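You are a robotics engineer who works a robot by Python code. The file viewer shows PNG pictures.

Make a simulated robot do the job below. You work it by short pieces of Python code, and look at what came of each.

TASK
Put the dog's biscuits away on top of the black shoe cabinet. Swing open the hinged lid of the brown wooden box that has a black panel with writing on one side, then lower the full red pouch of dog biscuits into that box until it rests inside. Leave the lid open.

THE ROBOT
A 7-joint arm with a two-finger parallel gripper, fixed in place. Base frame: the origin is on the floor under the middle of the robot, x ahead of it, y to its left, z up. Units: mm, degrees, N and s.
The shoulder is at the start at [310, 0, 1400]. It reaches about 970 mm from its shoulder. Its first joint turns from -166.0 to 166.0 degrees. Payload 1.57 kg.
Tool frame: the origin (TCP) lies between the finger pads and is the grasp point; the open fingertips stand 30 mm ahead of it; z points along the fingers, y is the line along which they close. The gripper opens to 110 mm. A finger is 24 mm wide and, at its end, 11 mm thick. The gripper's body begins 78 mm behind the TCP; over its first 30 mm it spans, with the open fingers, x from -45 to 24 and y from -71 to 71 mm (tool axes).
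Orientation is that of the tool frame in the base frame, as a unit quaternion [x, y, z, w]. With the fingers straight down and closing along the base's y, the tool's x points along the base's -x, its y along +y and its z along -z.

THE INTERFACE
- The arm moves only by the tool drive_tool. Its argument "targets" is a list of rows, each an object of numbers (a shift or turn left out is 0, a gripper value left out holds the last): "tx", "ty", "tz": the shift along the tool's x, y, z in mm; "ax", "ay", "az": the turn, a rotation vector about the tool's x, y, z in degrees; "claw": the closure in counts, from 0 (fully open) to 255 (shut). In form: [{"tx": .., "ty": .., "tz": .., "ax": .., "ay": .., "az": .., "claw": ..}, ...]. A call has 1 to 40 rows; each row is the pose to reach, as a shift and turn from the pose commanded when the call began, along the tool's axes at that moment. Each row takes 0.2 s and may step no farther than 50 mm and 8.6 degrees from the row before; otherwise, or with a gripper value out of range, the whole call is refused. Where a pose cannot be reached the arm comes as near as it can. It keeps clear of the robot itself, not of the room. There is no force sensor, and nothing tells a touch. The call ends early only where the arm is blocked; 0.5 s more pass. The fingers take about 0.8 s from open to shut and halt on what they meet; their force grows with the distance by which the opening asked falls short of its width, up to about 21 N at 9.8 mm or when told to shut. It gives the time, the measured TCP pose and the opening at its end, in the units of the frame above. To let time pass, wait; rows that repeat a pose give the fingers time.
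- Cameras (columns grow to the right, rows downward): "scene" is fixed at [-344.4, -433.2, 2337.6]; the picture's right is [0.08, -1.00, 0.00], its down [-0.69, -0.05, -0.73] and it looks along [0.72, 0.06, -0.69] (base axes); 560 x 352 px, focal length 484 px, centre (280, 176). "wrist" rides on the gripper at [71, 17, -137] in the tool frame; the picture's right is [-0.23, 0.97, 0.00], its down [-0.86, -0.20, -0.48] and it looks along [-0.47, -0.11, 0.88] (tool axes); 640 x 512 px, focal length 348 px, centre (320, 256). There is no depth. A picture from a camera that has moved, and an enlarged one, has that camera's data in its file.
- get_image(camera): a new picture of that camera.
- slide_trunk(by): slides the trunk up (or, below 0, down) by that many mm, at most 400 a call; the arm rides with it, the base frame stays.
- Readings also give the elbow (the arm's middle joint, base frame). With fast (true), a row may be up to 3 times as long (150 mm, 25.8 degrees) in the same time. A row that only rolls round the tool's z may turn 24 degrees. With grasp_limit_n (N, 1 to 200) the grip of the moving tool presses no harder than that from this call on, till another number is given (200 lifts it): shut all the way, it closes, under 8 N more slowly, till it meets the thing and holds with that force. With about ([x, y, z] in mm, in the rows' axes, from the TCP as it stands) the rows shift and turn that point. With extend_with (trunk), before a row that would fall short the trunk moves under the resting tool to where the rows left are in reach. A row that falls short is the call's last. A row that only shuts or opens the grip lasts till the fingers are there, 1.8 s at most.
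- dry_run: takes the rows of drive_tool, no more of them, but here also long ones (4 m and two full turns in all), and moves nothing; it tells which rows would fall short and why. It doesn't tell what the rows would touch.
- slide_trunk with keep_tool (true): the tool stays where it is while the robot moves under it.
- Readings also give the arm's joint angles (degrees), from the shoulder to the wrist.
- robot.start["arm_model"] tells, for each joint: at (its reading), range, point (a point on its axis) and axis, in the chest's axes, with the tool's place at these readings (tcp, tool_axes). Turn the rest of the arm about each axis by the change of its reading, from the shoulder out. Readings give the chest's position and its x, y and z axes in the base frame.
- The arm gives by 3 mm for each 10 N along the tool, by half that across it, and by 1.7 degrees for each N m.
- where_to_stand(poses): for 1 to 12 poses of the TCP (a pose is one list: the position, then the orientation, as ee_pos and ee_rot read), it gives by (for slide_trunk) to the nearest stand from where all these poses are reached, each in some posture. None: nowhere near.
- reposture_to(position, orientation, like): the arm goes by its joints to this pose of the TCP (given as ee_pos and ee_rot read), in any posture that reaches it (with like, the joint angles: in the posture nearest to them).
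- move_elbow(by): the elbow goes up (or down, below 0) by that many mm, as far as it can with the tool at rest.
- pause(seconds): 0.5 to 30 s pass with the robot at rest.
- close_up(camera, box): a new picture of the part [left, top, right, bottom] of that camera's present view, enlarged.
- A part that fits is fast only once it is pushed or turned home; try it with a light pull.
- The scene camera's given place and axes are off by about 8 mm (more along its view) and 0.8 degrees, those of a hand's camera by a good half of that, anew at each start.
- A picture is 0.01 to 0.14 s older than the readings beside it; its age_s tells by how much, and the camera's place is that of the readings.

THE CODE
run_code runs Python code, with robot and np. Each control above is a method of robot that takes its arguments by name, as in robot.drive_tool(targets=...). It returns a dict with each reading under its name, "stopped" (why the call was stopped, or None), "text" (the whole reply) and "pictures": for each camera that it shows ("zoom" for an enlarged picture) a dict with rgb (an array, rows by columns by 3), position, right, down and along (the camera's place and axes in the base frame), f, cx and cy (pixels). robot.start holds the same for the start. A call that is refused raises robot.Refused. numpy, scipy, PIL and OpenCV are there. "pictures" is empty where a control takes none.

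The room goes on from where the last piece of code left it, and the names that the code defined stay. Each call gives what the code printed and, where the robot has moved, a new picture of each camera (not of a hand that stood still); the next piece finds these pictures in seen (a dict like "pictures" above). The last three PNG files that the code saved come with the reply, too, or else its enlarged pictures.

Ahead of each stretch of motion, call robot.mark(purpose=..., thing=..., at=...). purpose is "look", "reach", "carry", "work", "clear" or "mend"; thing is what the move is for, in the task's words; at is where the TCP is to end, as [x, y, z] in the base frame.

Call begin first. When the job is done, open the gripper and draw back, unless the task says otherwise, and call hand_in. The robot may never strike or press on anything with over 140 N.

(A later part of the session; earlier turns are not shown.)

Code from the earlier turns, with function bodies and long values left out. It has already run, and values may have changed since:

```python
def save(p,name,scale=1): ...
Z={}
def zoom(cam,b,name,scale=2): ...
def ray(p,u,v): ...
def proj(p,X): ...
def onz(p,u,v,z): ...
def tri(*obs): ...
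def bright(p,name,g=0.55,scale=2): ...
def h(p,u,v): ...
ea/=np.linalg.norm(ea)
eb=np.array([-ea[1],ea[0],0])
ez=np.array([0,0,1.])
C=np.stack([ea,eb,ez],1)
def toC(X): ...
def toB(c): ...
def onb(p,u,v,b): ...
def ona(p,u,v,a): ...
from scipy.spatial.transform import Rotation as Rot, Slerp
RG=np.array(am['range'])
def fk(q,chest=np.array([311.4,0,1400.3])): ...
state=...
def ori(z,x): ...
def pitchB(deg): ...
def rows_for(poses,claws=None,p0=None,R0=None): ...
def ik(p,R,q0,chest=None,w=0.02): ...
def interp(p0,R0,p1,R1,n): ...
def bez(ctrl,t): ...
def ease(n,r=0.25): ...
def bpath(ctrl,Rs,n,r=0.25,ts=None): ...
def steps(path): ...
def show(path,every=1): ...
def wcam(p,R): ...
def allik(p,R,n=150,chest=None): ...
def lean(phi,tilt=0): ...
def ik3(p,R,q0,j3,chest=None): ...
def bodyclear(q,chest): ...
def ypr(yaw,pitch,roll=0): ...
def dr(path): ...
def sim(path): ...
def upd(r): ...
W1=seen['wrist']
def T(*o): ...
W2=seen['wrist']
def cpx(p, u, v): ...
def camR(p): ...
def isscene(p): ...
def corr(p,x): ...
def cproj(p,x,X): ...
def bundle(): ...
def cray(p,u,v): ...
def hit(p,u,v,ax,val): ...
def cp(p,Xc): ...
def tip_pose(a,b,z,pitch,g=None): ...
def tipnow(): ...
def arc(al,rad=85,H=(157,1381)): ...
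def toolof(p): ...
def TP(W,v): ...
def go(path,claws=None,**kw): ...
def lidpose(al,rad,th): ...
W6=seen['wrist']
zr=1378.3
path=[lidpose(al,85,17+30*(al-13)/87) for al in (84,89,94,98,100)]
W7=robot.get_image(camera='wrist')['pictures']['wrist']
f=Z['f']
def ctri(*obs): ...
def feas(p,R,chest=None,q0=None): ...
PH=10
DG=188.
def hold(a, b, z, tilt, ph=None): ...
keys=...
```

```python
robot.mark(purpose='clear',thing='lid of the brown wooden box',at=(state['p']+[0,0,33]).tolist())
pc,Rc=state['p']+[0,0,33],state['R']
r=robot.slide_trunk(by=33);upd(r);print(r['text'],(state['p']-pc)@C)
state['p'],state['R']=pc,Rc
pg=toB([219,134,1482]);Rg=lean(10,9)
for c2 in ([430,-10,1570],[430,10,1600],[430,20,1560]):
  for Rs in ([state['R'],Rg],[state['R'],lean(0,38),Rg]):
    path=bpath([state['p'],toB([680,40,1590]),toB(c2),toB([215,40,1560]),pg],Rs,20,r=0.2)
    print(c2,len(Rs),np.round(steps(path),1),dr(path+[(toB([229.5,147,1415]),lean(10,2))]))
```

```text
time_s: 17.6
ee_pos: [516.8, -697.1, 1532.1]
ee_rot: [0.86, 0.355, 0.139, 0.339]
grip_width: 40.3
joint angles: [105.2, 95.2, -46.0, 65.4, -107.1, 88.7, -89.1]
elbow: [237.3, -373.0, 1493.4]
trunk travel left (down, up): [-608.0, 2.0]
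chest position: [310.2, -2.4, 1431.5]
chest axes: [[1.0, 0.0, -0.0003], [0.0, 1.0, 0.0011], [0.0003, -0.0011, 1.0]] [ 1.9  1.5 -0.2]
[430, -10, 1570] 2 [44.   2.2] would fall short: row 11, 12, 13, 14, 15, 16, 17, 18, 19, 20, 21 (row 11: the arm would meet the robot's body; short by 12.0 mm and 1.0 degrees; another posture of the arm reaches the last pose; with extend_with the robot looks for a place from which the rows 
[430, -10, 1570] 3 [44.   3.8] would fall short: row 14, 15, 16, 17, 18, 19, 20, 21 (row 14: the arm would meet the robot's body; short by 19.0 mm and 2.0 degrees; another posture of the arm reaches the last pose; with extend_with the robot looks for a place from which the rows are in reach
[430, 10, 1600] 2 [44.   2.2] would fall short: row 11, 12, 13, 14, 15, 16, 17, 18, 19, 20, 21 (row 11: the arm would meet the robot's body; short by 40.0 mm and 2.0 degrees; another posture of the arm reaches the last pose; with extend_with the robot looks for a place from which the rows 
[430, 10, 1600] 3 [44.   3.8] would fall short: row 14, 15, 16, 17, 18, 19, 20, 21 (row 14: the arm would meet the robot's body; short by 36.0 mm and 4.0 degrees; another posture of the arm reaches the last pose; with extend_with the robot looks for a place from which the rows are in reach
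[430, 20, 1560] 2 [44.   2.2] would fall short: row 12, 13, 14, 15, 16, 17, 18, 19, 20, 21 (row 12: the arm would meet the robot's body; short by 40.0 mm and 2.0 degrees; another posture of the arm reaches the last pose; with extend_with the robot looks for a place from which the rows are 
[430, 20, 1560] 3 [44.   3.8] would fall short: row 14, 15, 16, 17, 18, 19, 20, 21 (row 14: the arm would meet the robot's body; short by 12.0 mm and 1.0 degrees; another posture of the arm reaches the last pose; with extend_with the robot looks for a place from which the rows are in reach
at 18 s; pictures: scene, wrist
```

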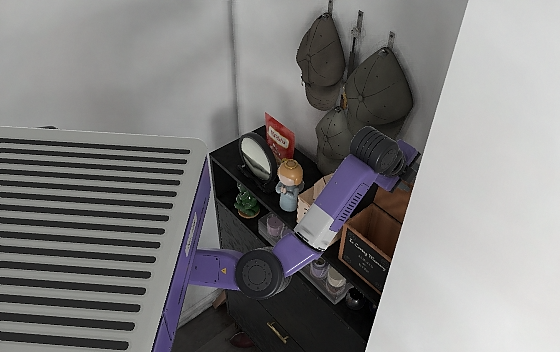

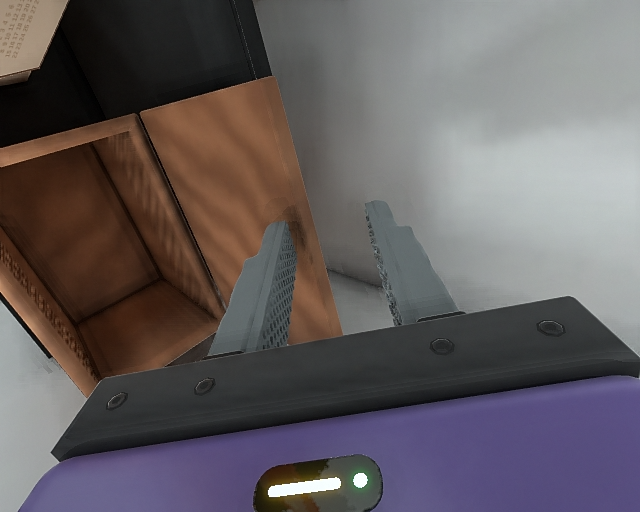

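```python
W8=seen['wrist']
for Rs in ([state['R'],Rg],[state['R'],lean(0,38),Rg]):
    path=bpath([state['p'],toB([680,40,1590]),toB([430,20,1560]),toB([215,40,1560]),pg],Rs,20,r=0.2)
    for i,((q,e,c),(p,R)) in enumerate(zip(sim(path),path)):
        P=fk(q,state['chest'])[2]
        print(i+1,toC(p).round(),q.round(),round(e),round(c),'elbB',P[3].round(),'wrB',P[5].round())
```

```text
1 [ 690.  159. 1534.] [ 106.   95.  -46.   67. -107.   90.  -88.] 0 77 elbB [ 234. -374. 1493.] wrB [ 398. -575. 1713.]
2 [ 687.  148. 1539.] [ 106.   95.  -46.   68. -106.   91.  -87.] 0 73 elbB [ 228. -372. 1495.] wrB [ 394. -567. 1720.]
3 [ 681.  131. 1546.] [ 108.   96.  -45.   71. -105.   94.  -85.] 0 66 elbB [ 220. -369. 1500.] wrB [ 392. -552. 1731.]
4 [ 665.  111. 1554.] [ 109.   97.  -45.   75. -104.   97.  -82.] 0 60 elbB [ 213. -366. 1505.] wrB [ 394. -529. 1743.]
5 [ 639.   91. 1560.] [ 110.   98.  -45.   80. -102.  101.  -77.] 0 57 elbB [ 209. -364. 1512.] wrB [ 405. -500. 1755.]
6 [ 607.   75. 1564.] [ 109.   99.  -45.   85. -100.  104.  -72.] 0 59 elbB [ 212. -363. 1519.] wrB [ 424. -469. 1764.]
7 [ 570.   63. 1565.] [108. 100. -45.  89. -98. 107. -66.] 0 66 elbB [ 221. -363. 1528.] wrB [ 448. -438. 1770.]
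8 [ 529.   54. 1565.] [105. 102. -46.  92. -96. 110. -59.] 0 79 elbB [ 237. -364. 1538.] wrB [ 478. -406. 1775.]
9 [ 486.   48. 1564.] [102. 104. -47.  94. -95. 112. -53.] 0 98 elbB [ 260. -365. 1549.] wrB [ 512. -375. 1777.]
10 [ 442.   46. 1561.] [ 98. 106. -49.  95. -93. 114. -47.] 0 120 elbB [ 289. -364. 1560.] wrB [ 549. -346. 1778.]
11 [ 399.   47. 1557.] [ 93. 108. -51.  94. -91. 115. -42.] 0 133 elbB [ 319. -359. 1573.] wrB [ 588. -320. 1778.]
12 [ 357.   50. 1552.] [ 88. 110. -55.  93. -89. 115. -38.] 0 142 elbB [ 351. -352. 1585.] wrB [ 628. -297. 1776.]
13 [ 319.   57. 1545.] [ 83. 112. -59.  90. -88. 115. -36.] 0 152 elbB [ 384. -342. 1593.] wrB [ 667. -279. 1772.]
14 [ 285.   66. 1537.] [ 77. 113. -62.  85. -87. 115. -34.] 0 162 elbB [ 417. -331. 1598.] wrB [ 705. -266. 1766.]
15 [ 257.   78. 1527.] [ 72. 113. -66.  80. -88. 115. -34.] 0 171 elbB [ 447. -319. 1599.] wrB [ 742. -259. 1759.]
16 [ 236.   94. 1514.] [ 67. 113. -69.  75. -89. 115. -36.] 0 180 elbB [ 475. -307. 1595.] wrB [ 776. -259. 1748.]
17 [ 224.  110. 1502.] [ 63. 113. -72.  69. -90. 115. -38.] 0 186 elbB [ 497. -297. 1590.] wrB [ 803. -266. 1737.]
18 [ 220.  123. 1491.] [ 61. 112. -74.  65. -91. 115. -41.] 0 191 elbB [ 511. -291. 1585.] wrB [ 820. -275. 1727.]
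19 [ 219.  131. 1484.] [ 60. 111. -75.  62. -92. 115. -42.] 0 193 elbB [ 519. -287. 1582.] wrB [ 830. -282. 1721.]
20 [ 219.  134. 1482.] [ 59. 111. -75.  61. -92. 114. -43.] 0 194 elbB [ 521. -286. 1580.] wrB [ 833. -284. 1718.]
1 [ 690.  159. 1534.] [ 106.   95.  -46.   67. -107.   89.  -88.] 0 77 elbB [ 233. -374. 1492.] wrB [ 398. -575. 1712.]
2 [ 687.  148. 1539.] [ 107.   95.  -45.   69. -106.   91.  -87.] 0 71 elbB [ 226. -372. 1492.] wrB [ 392. -566. 1718.]
3 [ 681.  131. 1546.] [ 108.   95.  -45.   73. -105.   93.  -85.] 0 62 elbB [ 215. -369. 1493.] wrB [ 386. -550. 1726.]
4 [ 665.  111. 1554.] [ 110.   95.  -44.   78. -104.   95.  -81.] 0 53 elbB [ 204. -366. 1493.] wrB [ 383. -526. 1735.]
5 [ 639.   91. 1560.] [ 111.   95.  -43.   84. -102.   98.  -76.] 0 47 elbB [ 197. -364. 1494.] wrB [ 389. -495. 1743.]
6 [ 607.   75. 1564.] [ 111.   95.  -42.   90. -101.  100.  -71.] 0 46 elbB [ 196. -363. 1496.] wrB [ 402. -462. 1748.]
7 [ 570.   63. 1565.] [ 111.   96.  -42.   95. -100.  102.  -64.] 0 50 elbB [ 201. -364. 1500.] wrB [ 421. -429. 1752.]
8 [ 529.   54. 1565.] [109.  97. -43.  99. -99. 104. -58.] 0 59 elbB [ 212. -366. 1507.] wrB [ 445. -395. 1753.]
9 [ 486.   48. 1564.] [106.  98. -43. 103. -98. 105. -51.] 0 74 elbB [ 230. -368. 1515.] wrB [ 473. -362. 1754.]
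10 [ 442.   46. 1561.] [103. 100. -45. 105. -97. 106. -45.] 0 92 elbB [ 253. -370. 1525.] wrB [ 504. -331. 1752.]
11 [ 399.   47. 1557.] [ 98. 103. -47. 104. -95. 108. -40.] 0 120 elbB [ 289. -369. 1545.] wrB [ 547. -306. 1757.]
12 [ 357.   50. 1552.] [ 92. 106. -51. 101. -94. 110. -36.] 0 136 elbB [ 327. -363. 1561.] wrB [ 592. -284. 1760.]
13 [ 319.   57. 1545.] [ 86. 108. -54.  97. -93. 112. -33.] 0 147 elbB [ 367. -355. 1573.] wrB [ 637. -268. 1761.]
14 [ 285.   66. 1537.] [ 80. 110. -58.  92. -92. 113. -32.] 0 159 elbB [ 405. -344. 1579.] wrB [ 681. -256. 1759.]
15 [ 257.   78. 1527.] [ 74. 110. -62.  86. -92. 115. -32.] 0 169 elbB [ 440. -331. 1582.] wrB [ 723. -252. 1754.]
16 [ 236.   94. 1514.] [ 68. 111. -66.  79. -92. 115. -34.] 0 179 elbB [ 470. -316. 1583.] wrB [ 763. -254. 1746.]
17 [ 224.  110. 1502.] [ 64. 111. -70.  71. -92. 115. -37.] 0 186 elbB [ 494. -303. 1583.] wrB [ 796. -263. 1736.]
18 [ 220.  123. 1491.] [ 61. 111. -72.  66. -92. 115. -40.] 0 190 elbB [ 510. -294. 1581.] wrB [ 817. -273. 1727.]
19 [ 219.  131. 1484.] [ 60. 111. -74.  62. -93. 115. -42.] 0 193 elbB [ 519. -288. 1579.] wrB [ 829. -281. 1721.]
20 [ 219.  134. 1482.] [ 59. 111. -74.  61. -93. 115. -43.] 0 194 elbB [ 522. -286. 1578.] wrB [ 833. -284. 1718.]
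at 18 s; pictures: none, as the robot has not moved
```

```python
for ph,ti,zg in ((10,9,1482),(5,10,1478),(5,15,1478),(0,15,1478)):
  Rg=lean(ph,ti);pg=toB([229.5,147,1415])-Rg[:,2]*(zg-1415)
  for zc in (1500,1530):
   for Rs in ([state['R'],Rg],[state['R'],lean(0,38),Rg],[state['R'],lean(-10,30),Rg]):
    path=bpath([state['p'],toB([680,60,zc+50]),toB([430,40,zc]),toB([215,70,zc+10]),pg],Rs,20,r=0.2)
    o=sim(path+[(toB([229.5,147,1415]),lean(ph,2))])
    print(ph,ti,zc,len(Rs),'J6max',round(max(x[0][5] for x in o)),o[-1][0].round(),dr(path+[(toB([229.5,147,1415]),lean(ph,2))])[:110])
```

```text
10 9 1500 2 J6max 115 [ 58. 105. -77.  57. -93. 115. -47.] every row is in reach
10 9 1500 3 J6max 115 [ 58. 105. -77.  57. -93. 115. -47.] every row is in reach
10 9 1500 3 J6max 115 [ 58. 105. -77.  57. -93. 115. -47.] every row is in reach
10 9 1530 2 J6max 115 [ 58. 105. -77.  57. -93. 115. -47.] would fall short: row 13, 14, 15, 16, 17, 18, 19, 20, 21 (row 13: the arm would meet the robot's body; short b
10 9 1530 3 J6max 115 [ 58. 105. -77.  57. -93. 115. -47.] every row is in reach
10 9 1530 3 J6max 115 [ 58. 105. -77.  57. -93. 115. -47.] every row is in reach
5 10 1500 2 J6max 115 [ 60. 102. -70.  58. -95. 115. -46.] every row is in reach
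5 10 1500 3 J6max 115 [ 60. 102. -70.  58. -95. 115. -46.] every row is in reach
5 10 1500 3 J6max 115 [ 60. 102. -71.  58. -94. 115. -46.] every row is in reach
5 10 1530 2 J6max 115 [ 60. 102. -71.  58. -95. 115. -46.] every row is in reach
5 10 1530 3 J6max 115 [ 60. 102. -70.  58. -95. 115. -46.] every row is in reach
5 10 1530 3 J6max 114 [ 60. 103. -72.  58. -94. 114. -46.] every row is in reach
5 15 1500 2 J6max 115 [ 60. 102. -70.  58. -95. 115. -46.] every row is in reach
5 15 1500 3 J6max 115 [ 60. 102. -70.  58. -95. 115. -46.] every row is in reach
5 15 1500 3 J6max 115 [ 60. 102. -71.  58. -95. 115. -46.] every row is in reach
5 15 1530 2 J6max 115 [ 60. 102. -70.  58. -95. 115. -46.] every row is in reach
5 15 1530 3 J6max 115 [ 60. 102. -70.  58. -95. 115. -46.] every row is in reach
5 15 1530 3 J6max 114 [ 60. 103. -71.  58. -94. 114. -46.] every row is in reach
0 15 1500 2 J6max 114 [ 61. 100. -67.  60. -94. 114. -46.] every row is in reach
0 15 1500 3 J6max 114 [ 61. 100. -66.  60. -94. 114. -46.] every row is in reach
0 15 1500 3 J6max 113 [ 62. 101. -68.  60. -93. 113. -46.] every row is in reach
0 15 1530 2 J6max 113 [ 62. 101. -68.  60. -93. 113. -46.] every row is in reach
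0 15 1530 3 J6max 114 [ 62. 100. -67.  60. -94. 114. -46.] every row is in reach
0 15 1530 3 J6max 113 [ 62. 101. -68.  60. -92. 113. -46.] every row is in reach
at 18 s; pictures: scene, wrist
```

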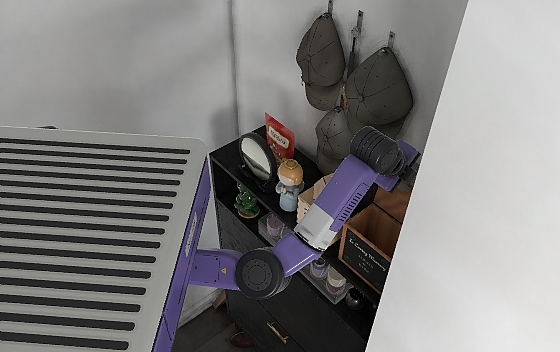

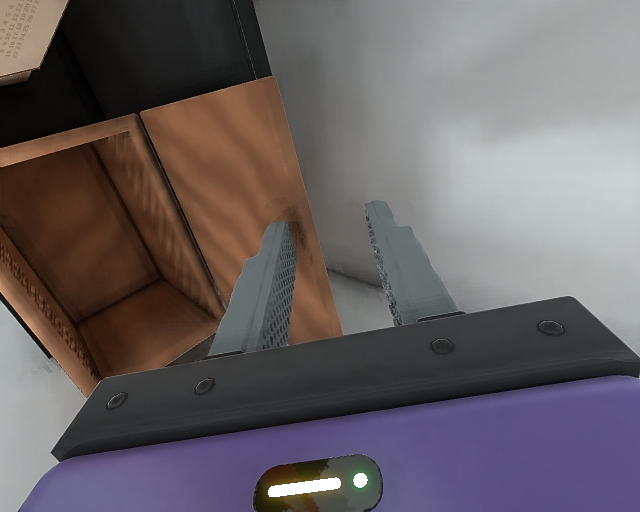

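```python
import time,re
PH=10;DG=182.
def pouchR(tilt,yaw=0,roll=0):
    # rotation (base frame) applied to the upright pouch
    return (Rot.from_rotvec(-ez*np.radians(yaw))*Rot.from_rotvec(ea*np.radians(tilt))*Rot.from_rotvec(-eb*np.radians(roll))).as_matrix()
print((C.T@pouchR(0,0,10)@lean(0)).round(2).T,(C.T@lean(10)).round(2).T)
def hold(a,b,z,tilt,yaw=0,roll=0):
    Q=pouchR(tilt,yaw,roll);return toB([a,b,z])+Q@np.array([0,0,DG]),Q@lean(PH)
Rg=lean(10,9);pg=toB([229.5,147,1412])-Rg[:,2]*67
transit=bpath([state['p'],toB([680,60,1550]),toB([430,40,1500]),toB([215,70,1510]),pg],[state['R'],lean(0,38),Rg],10,r=0)
def short(t):
    return 'OK' if t.startswith('every') else re.sub(r'would fall short: ','',t)[:120]
t_=time.time()
for tilt in (28,36,45):
  for yaw in (0,-20,-35):
    for roll in (0,-10):
      k=[(229.5,147,1230,0,0,0),(228,152,1290,8,0,roll*.3),(222,162,1350,tilt*.5,yaw*.2,roll*.6),(215,168,1400,tilt*.75,yaw*.5,roll),(220,150,1440,tilt,yaw*.8,roll),(300,90,1455,tilt,yaw,roll),(400,60,1470,tilt,yaw,roll),(500,70,1475,tilt,yaw,roll),(600,90,1465,tilt,yaw*.6,roll*.7),(690,100,1430,26,yaw*.1,0),(703,100,1395,20,0,0),(703,103,1340,13,0,0),(703,97,1240,3,0,0)]
      print(tilt,yaw,roll,short(robot.dry_run(targets=rows_for(transit+[hold(*x) for x in k]))['text']))
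print(time.time()-t_)
```

```text
[[-1.   0.  -0.2]
 [ 0.   1.   0. ]
 [ 0.2  0.  -1. ]] [[-1.  -0.  -0.2]
 [-0.   1.   0. ]
 [ 0.2  0.  -1. ]]
28 0 0 row 14, 15, 16, 17, 18, 19, 20, 21, 22, 23 (row 14: the arm would meet the robot's body; short by 23.0 mm and 4.0 degree
28 0 -10 row 15, 16, 17, 18, 19, 20, 21, 22, 23 (row 15: the arm would meet the robot's body; short by 49.0 mm and 7.0 degrees; a
28 -20 0 row 14, 15, 16, 17, 18, 19, 20, 21, 22, 23 (row 14: the arm would meet the robot's body; short by 21.0 mm and 4.0 degree
28 -20 -10 row 17, 18, 19 (row 17: the arm would meet the robot's body; short by 20.0 mm and 0.0 degrees; another posture of the ar
28 -35 0 row 15, 16, 17, 18, 19, 20, 21, 22, 23 (row 15: the arm would meet the robot's body; short by 51.0 mm and 12.0 degrees; 
28 -35 -10 row 18, 19, 20 (row 18: the arm would meet the robot's body; short by 69.0 mm and 0.0 degrees; another posture of the ar
36 0 0 row 14, 15, 16, 17, 18, 19, 20, 21, 22, 23 (row 14: the arm would meet the robot's body; short by 22.0 mm and 4.0 degree
36 0 -10 row 15, 16, 17, 18 (row 15: the arm would meet the robot's body; short by 12.0 mm and 2.0 degrees; another posture of th
36 -20 0 row 15, 16, 17, 18, 19, 20, 21, 22, 23 (row 15: the arm would meet the robot's body; short by 51.0 mm and 10.0 degrees; 
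36 -20 -10 OK
36 -35 0 OK
36 -35 -10 OK
45 0 0 row 14, 15, 16, 17, 18, 19, 20, 21, 22, 23 (row 14: the arm would meet the robot's body; short by 19.0 mm and 5.0 degree
45 0 -10 row 17, 18, 19, 20 (row 17: the arm would meet the robot's body; short by 102.0 mm and 0.0 degrees; another posture of t
45 -20 0 row 17, 18, 19, 20 (row 17: the arm would meet the robot's body; short by 93.0 mm and 0.0 degrees; another posture of th
45 -20 -10 OK
45 -35 0 OK
45 -35 -10 OK
18.2338809967041
at 18 s; pictures: scene, wrist
```

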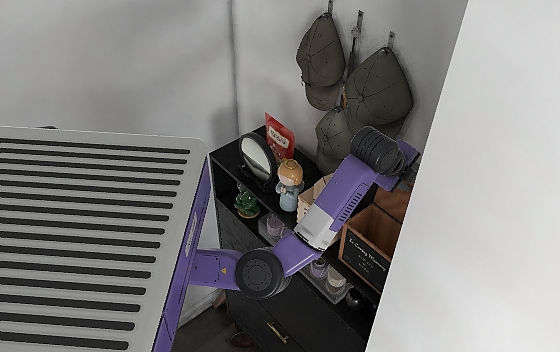

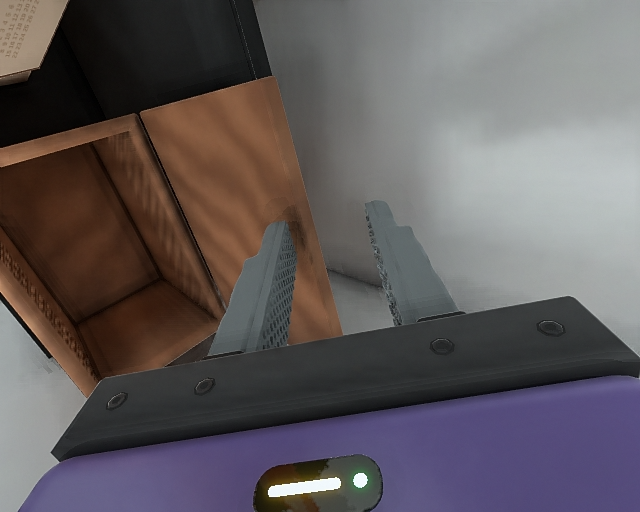

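```python
path=bpath([state['p'],toB([680,60,1550]),toB([430,40,1500]),toB([215,70,1510]),pg],[state['R'],lean(0,38),Rg],18,r=0.2)
t=dr(path);print(toC(pg),steps(path),t)
if t.startswith('every'):
    robot.mark(purpose='reach',thing='red pouch of dog biscuits',at=pg.tolist())
    r=go(path)
    W9=robot.get_image(camera='wrist')['pictures']['wrist'];bright(W9,'w9.png',0.6)
    bright(zoom('scene',[200,30,400,220],'s9'),'s9.png',0.6)
    bright(zoom('scene',[320,160,420,290],'s9b'),'s9b.png',0.6)
```

```text
[ 217.9  136.7 1477.2] (np.float64(48.840074907973026), np.float64(4.2425638857880505)) every row is in reach
stopped None t 22.3 tcpC [ 221.   140.3 1476.5] errC [ 3.2  3.7 -0.7] 0.22 grip 40.3 q [ 59.7 111.7 -77.   60.7 -90.9 112.9 -43.7] elbC [ 399.8 -125.2 1580.5] chest [ 310.7   -0.4 1431.9]
at 22 s; pictures: scene, wrist, w9.png, s9.png, s9b.png
```

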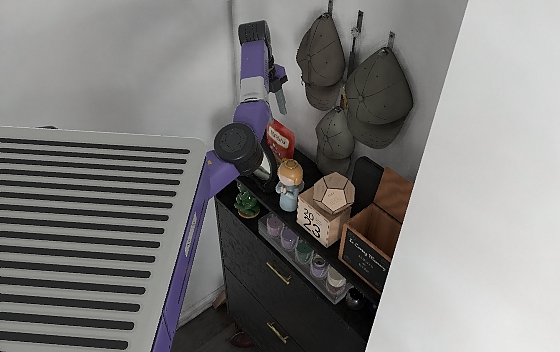

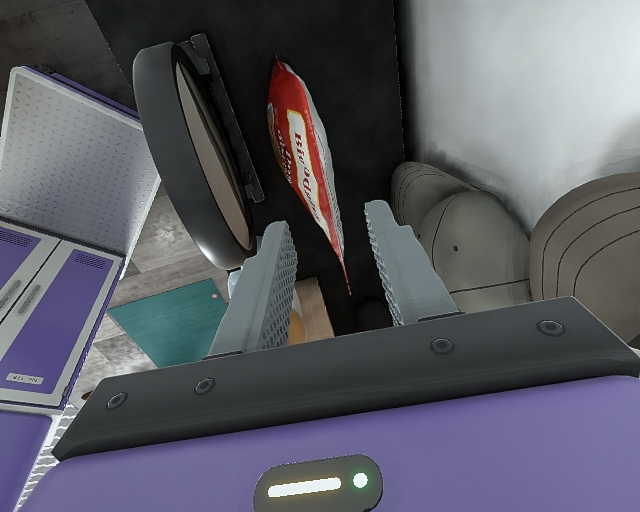

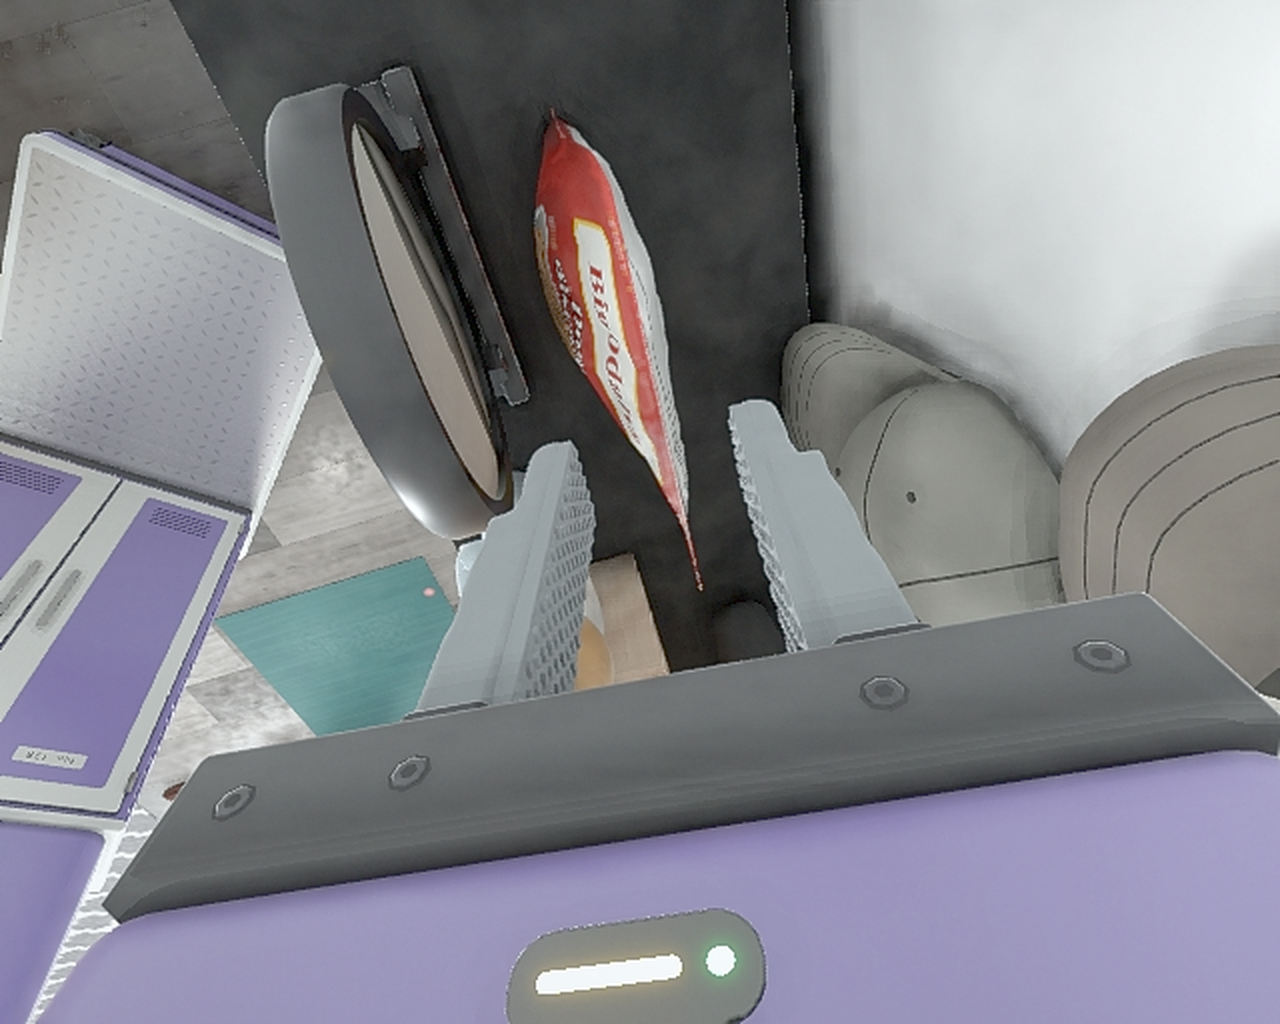

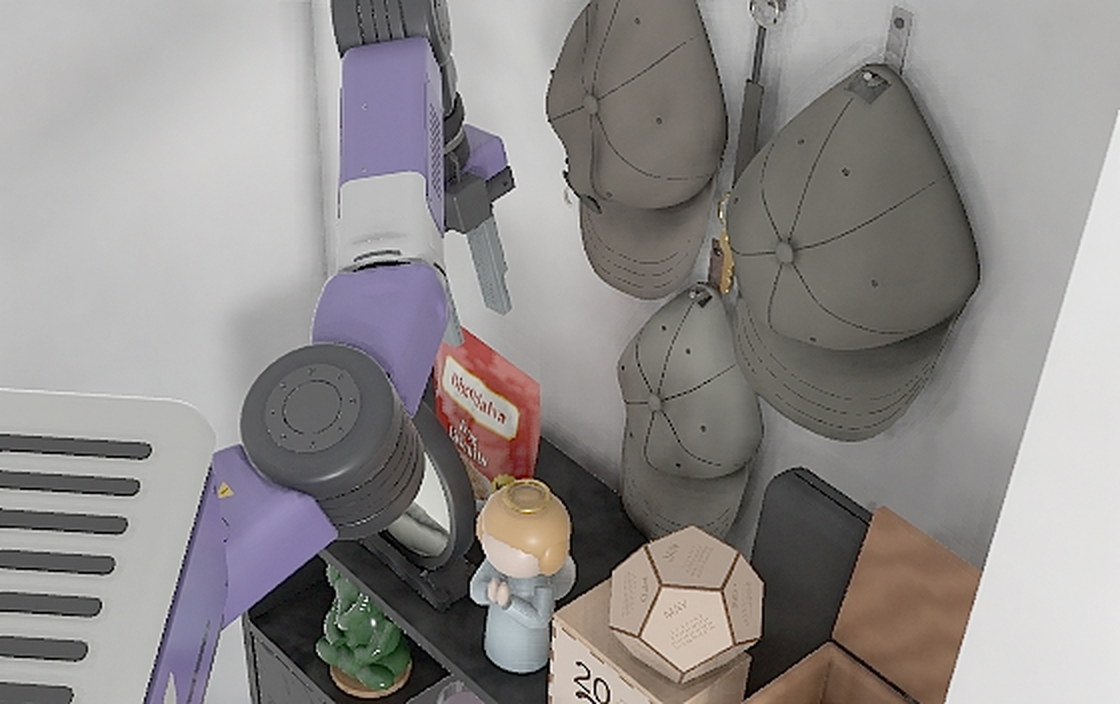

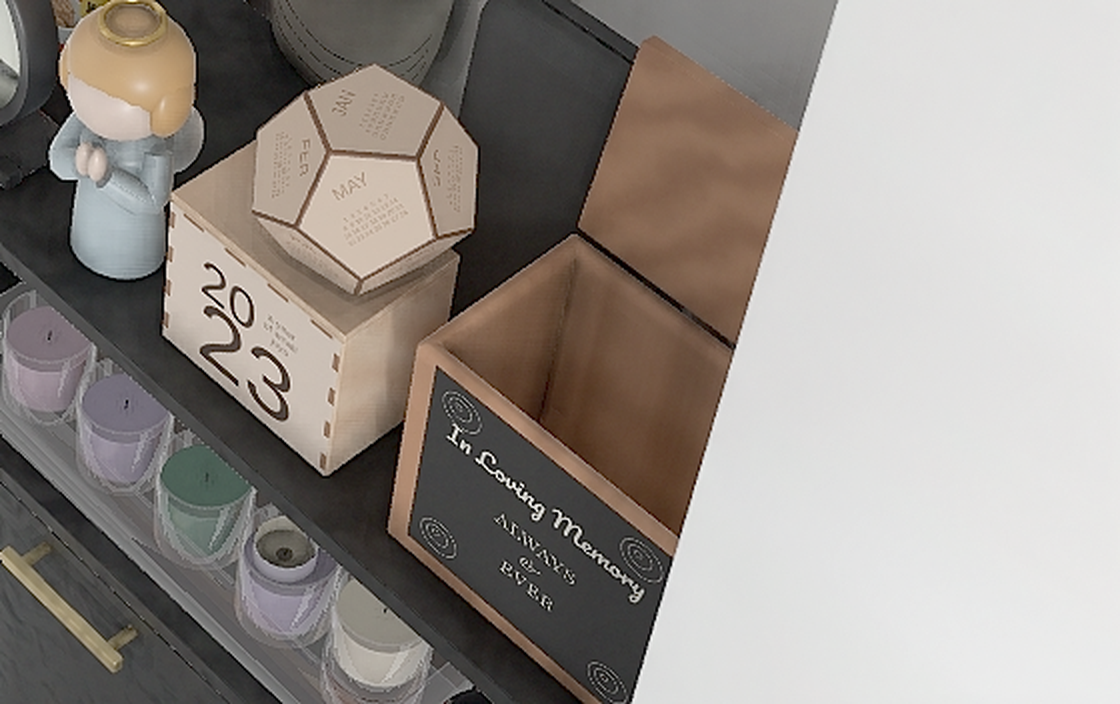

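```python
bright(zoom('wrist',[210,45,410,305],'w9p'),'w9p.png',0.6)
Pn,Rn=toolof(W9);print('tool by cam',toC(Pn),'cmd',toC(state['p']),'read',toC(r['ee_pos']),Rot.from_matrix(state['R'].T@Rn).as_rotvec(degrees=True).round(2))
print('cam',cray(W9,0,0)[0])
print('R corner',hit(W9,701,590,2,1426),ctri((W9,701,590),(Z['w1p'],493,958),(Z['a'],802,236)))
print('top L?',hit(W9,553,108,2,1426),hit(W9,553,108,2,1230),cp(W9,[160,146,1426]),cp(W9,[165,146,1230]))
for z in (1240,1280,1320): print(z,'front',hit(W9,540,285,2,z),'back',hit(W9,660,285,2,z))
print('mirror base',hit(W9,409,66,2,1238),hit(W9,528,399,2,1238))
for z in (1395,1405,1415): print(z,'mirror top',hit(W9,372,300,2,z),hit(W9,296,320,2,z))
print('cap1 brim',[hit(W9,1060,520,2,z) for z in (1460,1470,1480)],[hit(W9,1200,349,1,b) for b in (240,255)])
print('cab back',hit(W9,800,200,2,1229.5),'front',hit(W9,230,110,2,1229.5))
print('lid top',hit(Z['s9b'],645,39,0,613),'hinge',hit(Z['s9b'],580,228,0,613))
```

```text
tool by cam [ 219.9  138.7 1476.3] cmd [ 217.9  136.7 1477.2] read [ 221.   140.3 1476.5] [-0.1 -0.3  0. ]
cam [ 122.9  132.4 1600.2]
R corner [ 294.9  148.1 1426. ] (array([ 298.3,  147.8, 1423.9]), array([1.1, 1.5, 0.9]))
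top L? [ 142.4  142.1 1426. ] [ 164.4  152.9 1230. ] [592.  187.6] [539.  113.8]
1240 front [ 236.8  122.3 1240. ] back [ 254.9  182.6 1240. ]
1280 front [ 224.2  123.4 1280. ] back [ 240.2  177.  1280. ]
1320 front [ 211.5  124.5 1320. ] back [ 225.6  171.5 1320. ]
mirror base [ 133.6   98.1 1238. ] [ 296.5   95.8 1238. ]
1395 mirror top [ 178.3   80.2 1395. ] [ 177.6   58.3 1395. ]
1405 mirror top [ 175.6   82.7 1405. ] [ 174.9   61.9 1405. ]
1415 mirror top [ 172.9   85.3 1415. ] [ 172.2   65.5 1415. ]
cap1 brim [array([ 277.4,  253.8, 1460. ]), array([ 266.4,  245.1, 1470. ]), array([ 255.3,  236.5, 1480. ])] [array([ 199.3,  240. , 1501.5]), array([ 209.9,  255. , 1487.7])]
cab back [ 236.8  266.  1229.5] front [ 130.9   18.4 1229.5]
lid top [ 613.   176.5 1495.7] hinge [ 613.   156.  1379.2]
at 22 s; pictures: w9p.png
```

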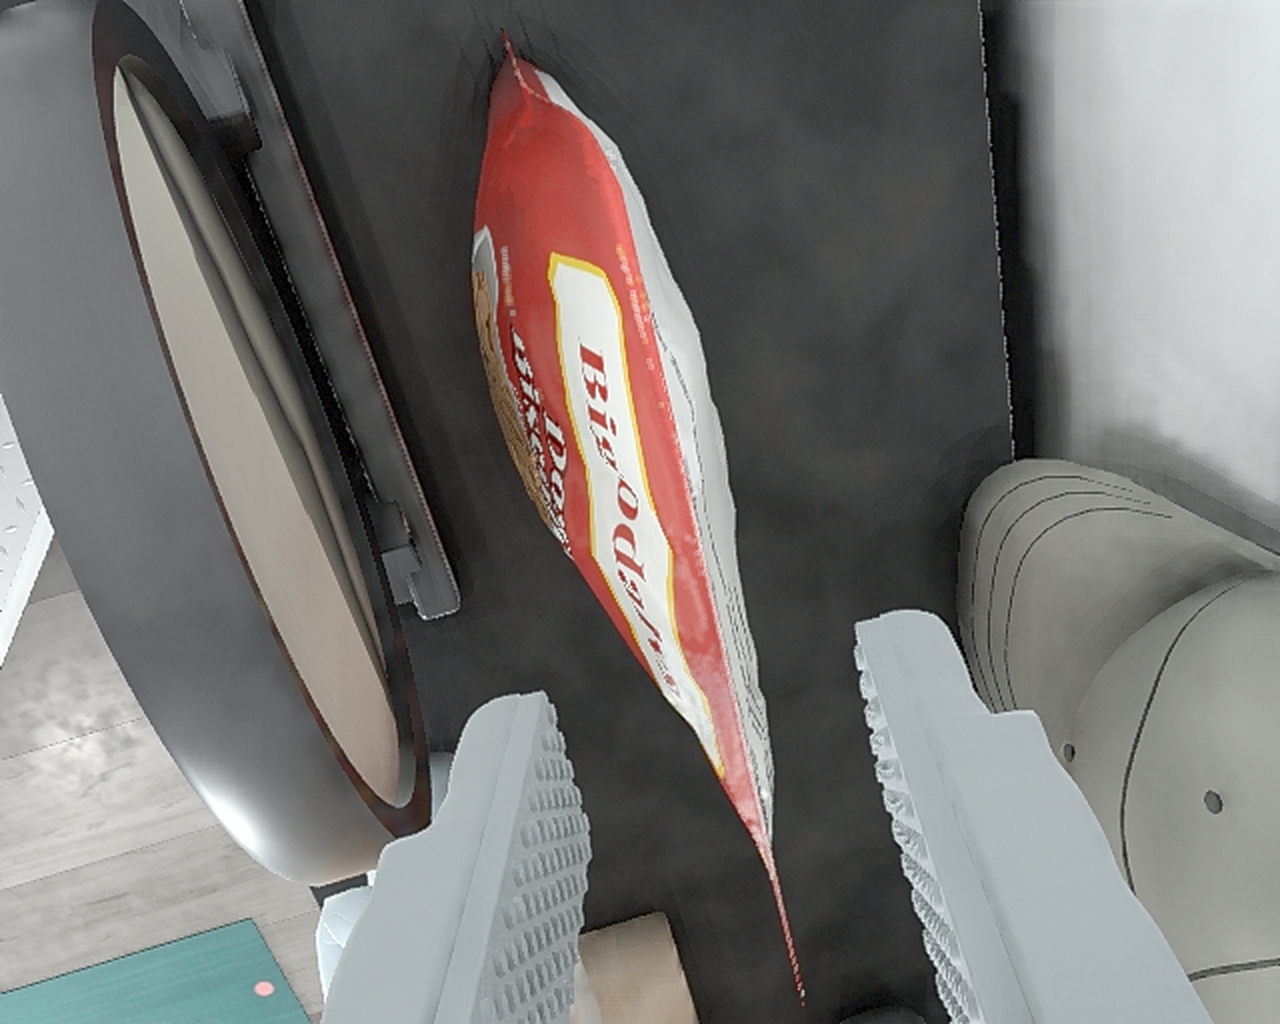

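```python
print('TL',hit(Z['w9p'],600,140,2,1425),'mid',hit(Z['w9p'],690,480,2,1425),'TR',hit(Z['w9p'],803,1003,2,1425))
state['p'],state['R']=Pn,Rn
pG=toB([226,147.5,1407]);RG_=lean(10,2)
path=bpath([state['p'],toB([222,144,1440]),pG],[state['R'],RG_],6,r=0.35)
t=dr(path);print(steps(path),t)
if t.startswith('every'):
    robot.mark(purpose='reach',thing='red pouch of dog biscuits',at=pG.tolist())
    r=go(path+[path[-1]],[None]*len(path)+[255])
    W10=robot.get_image(camera='wrist')['pictures']['wrist'];bright(W10,'w10.png',0.6)
    bright(zoom('scene',[220,60,360,210],'s10'),'s10.png',0.6)
```

```text
TL [ 155.3  149.3 1425. ] mid [ 198.7  150.2 1425. ] TR [ 300.5  148.  1425. ]
(np.float64(18.173665754473628), np.float64(1.8093196337021786)) every row is in reach
stopped None t 24.6 tcpC [ 225.8  147.5 1407.1] errC [-0.2 -0.   0.1] 0.29 grip 13.5 q [ 58.5 107.5 -83.3  57.2 -87.4 110.7 -46.5] elbC [ 392.5 -115.7 1553.2] chest [ 311.    -1.1 1433.4]
at 25 s; pictures: scene, wrist, w10.png, s10.png
```

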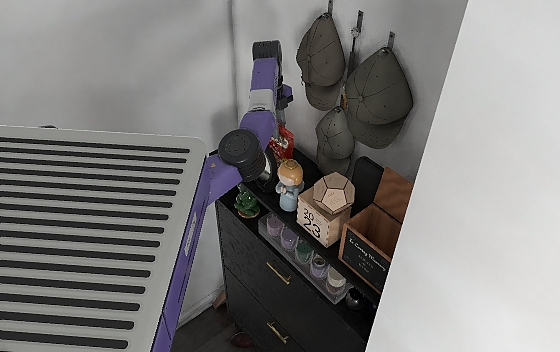

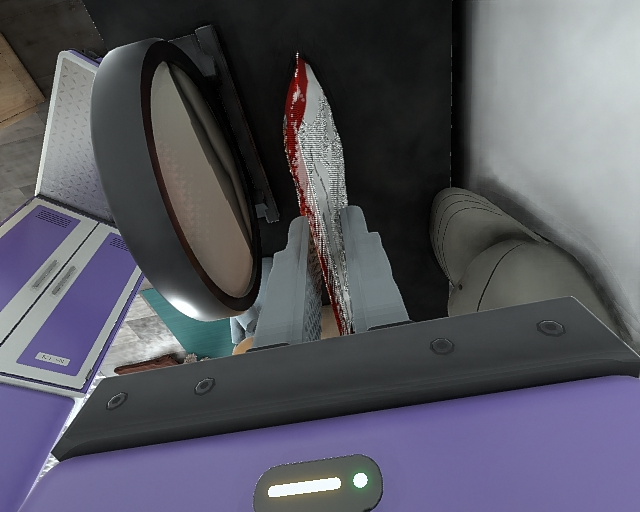

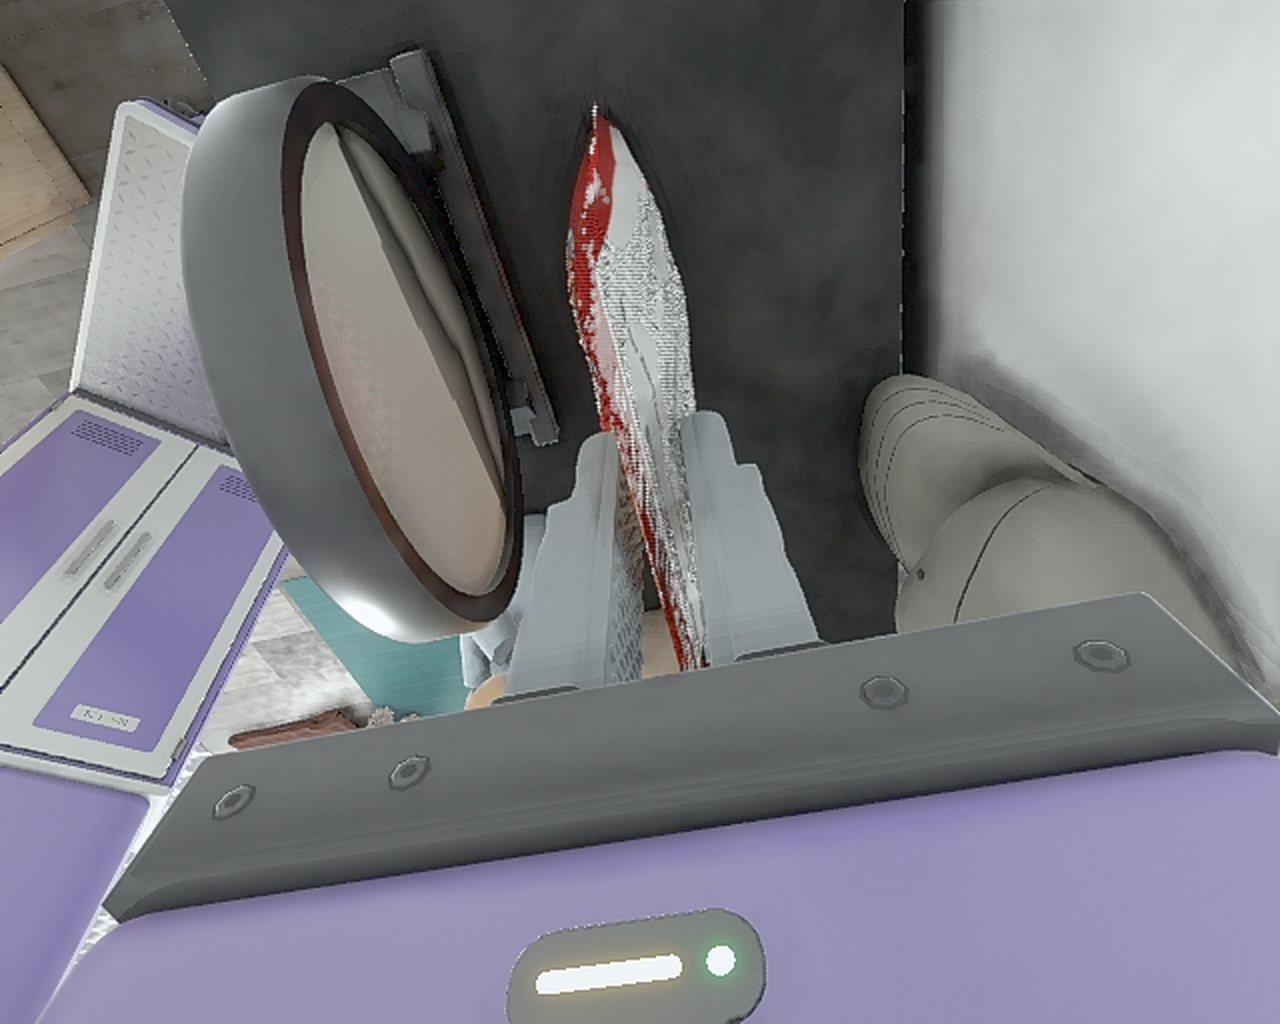

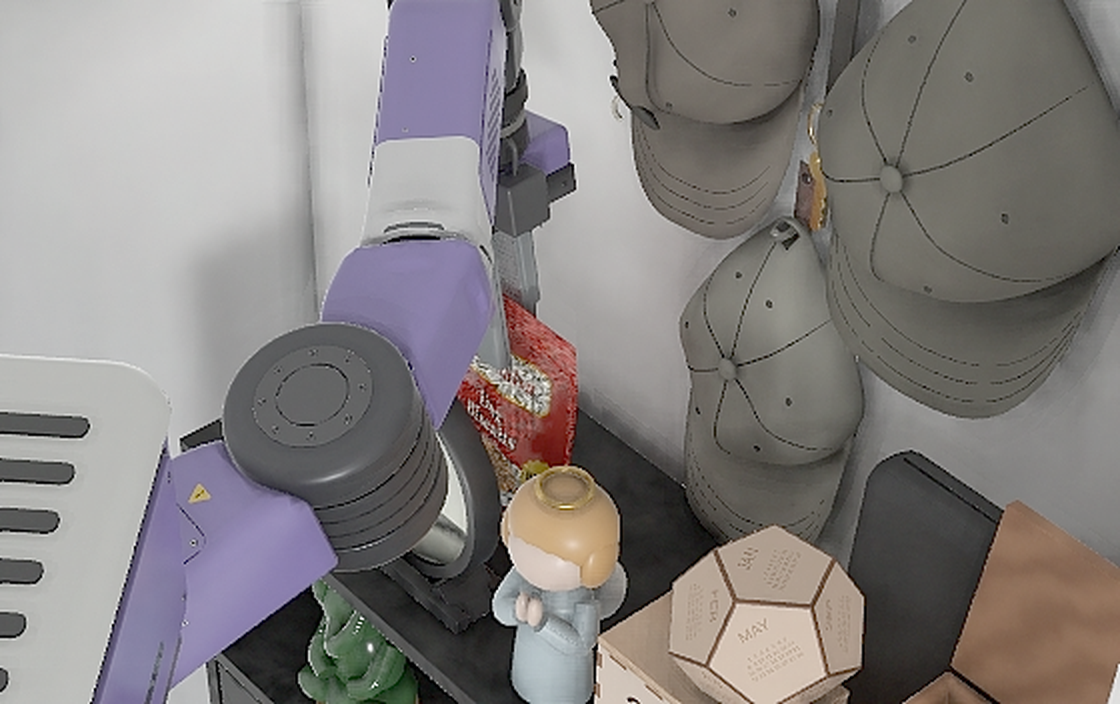

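```python
bright(zoom('wrist',[240,40,400,200],'w10a'),'w10a.png',0.7)
bright(zoom('wrist',[260,190,400,350],'w10b'),'w10b.png',0.7)
bright(zoom('scene',[240,110,333,190],'s10a'),'s10a.png',0.7)
```

```text
at 25 s; pictures: w10a.png, w10b.png, s10a.png
```

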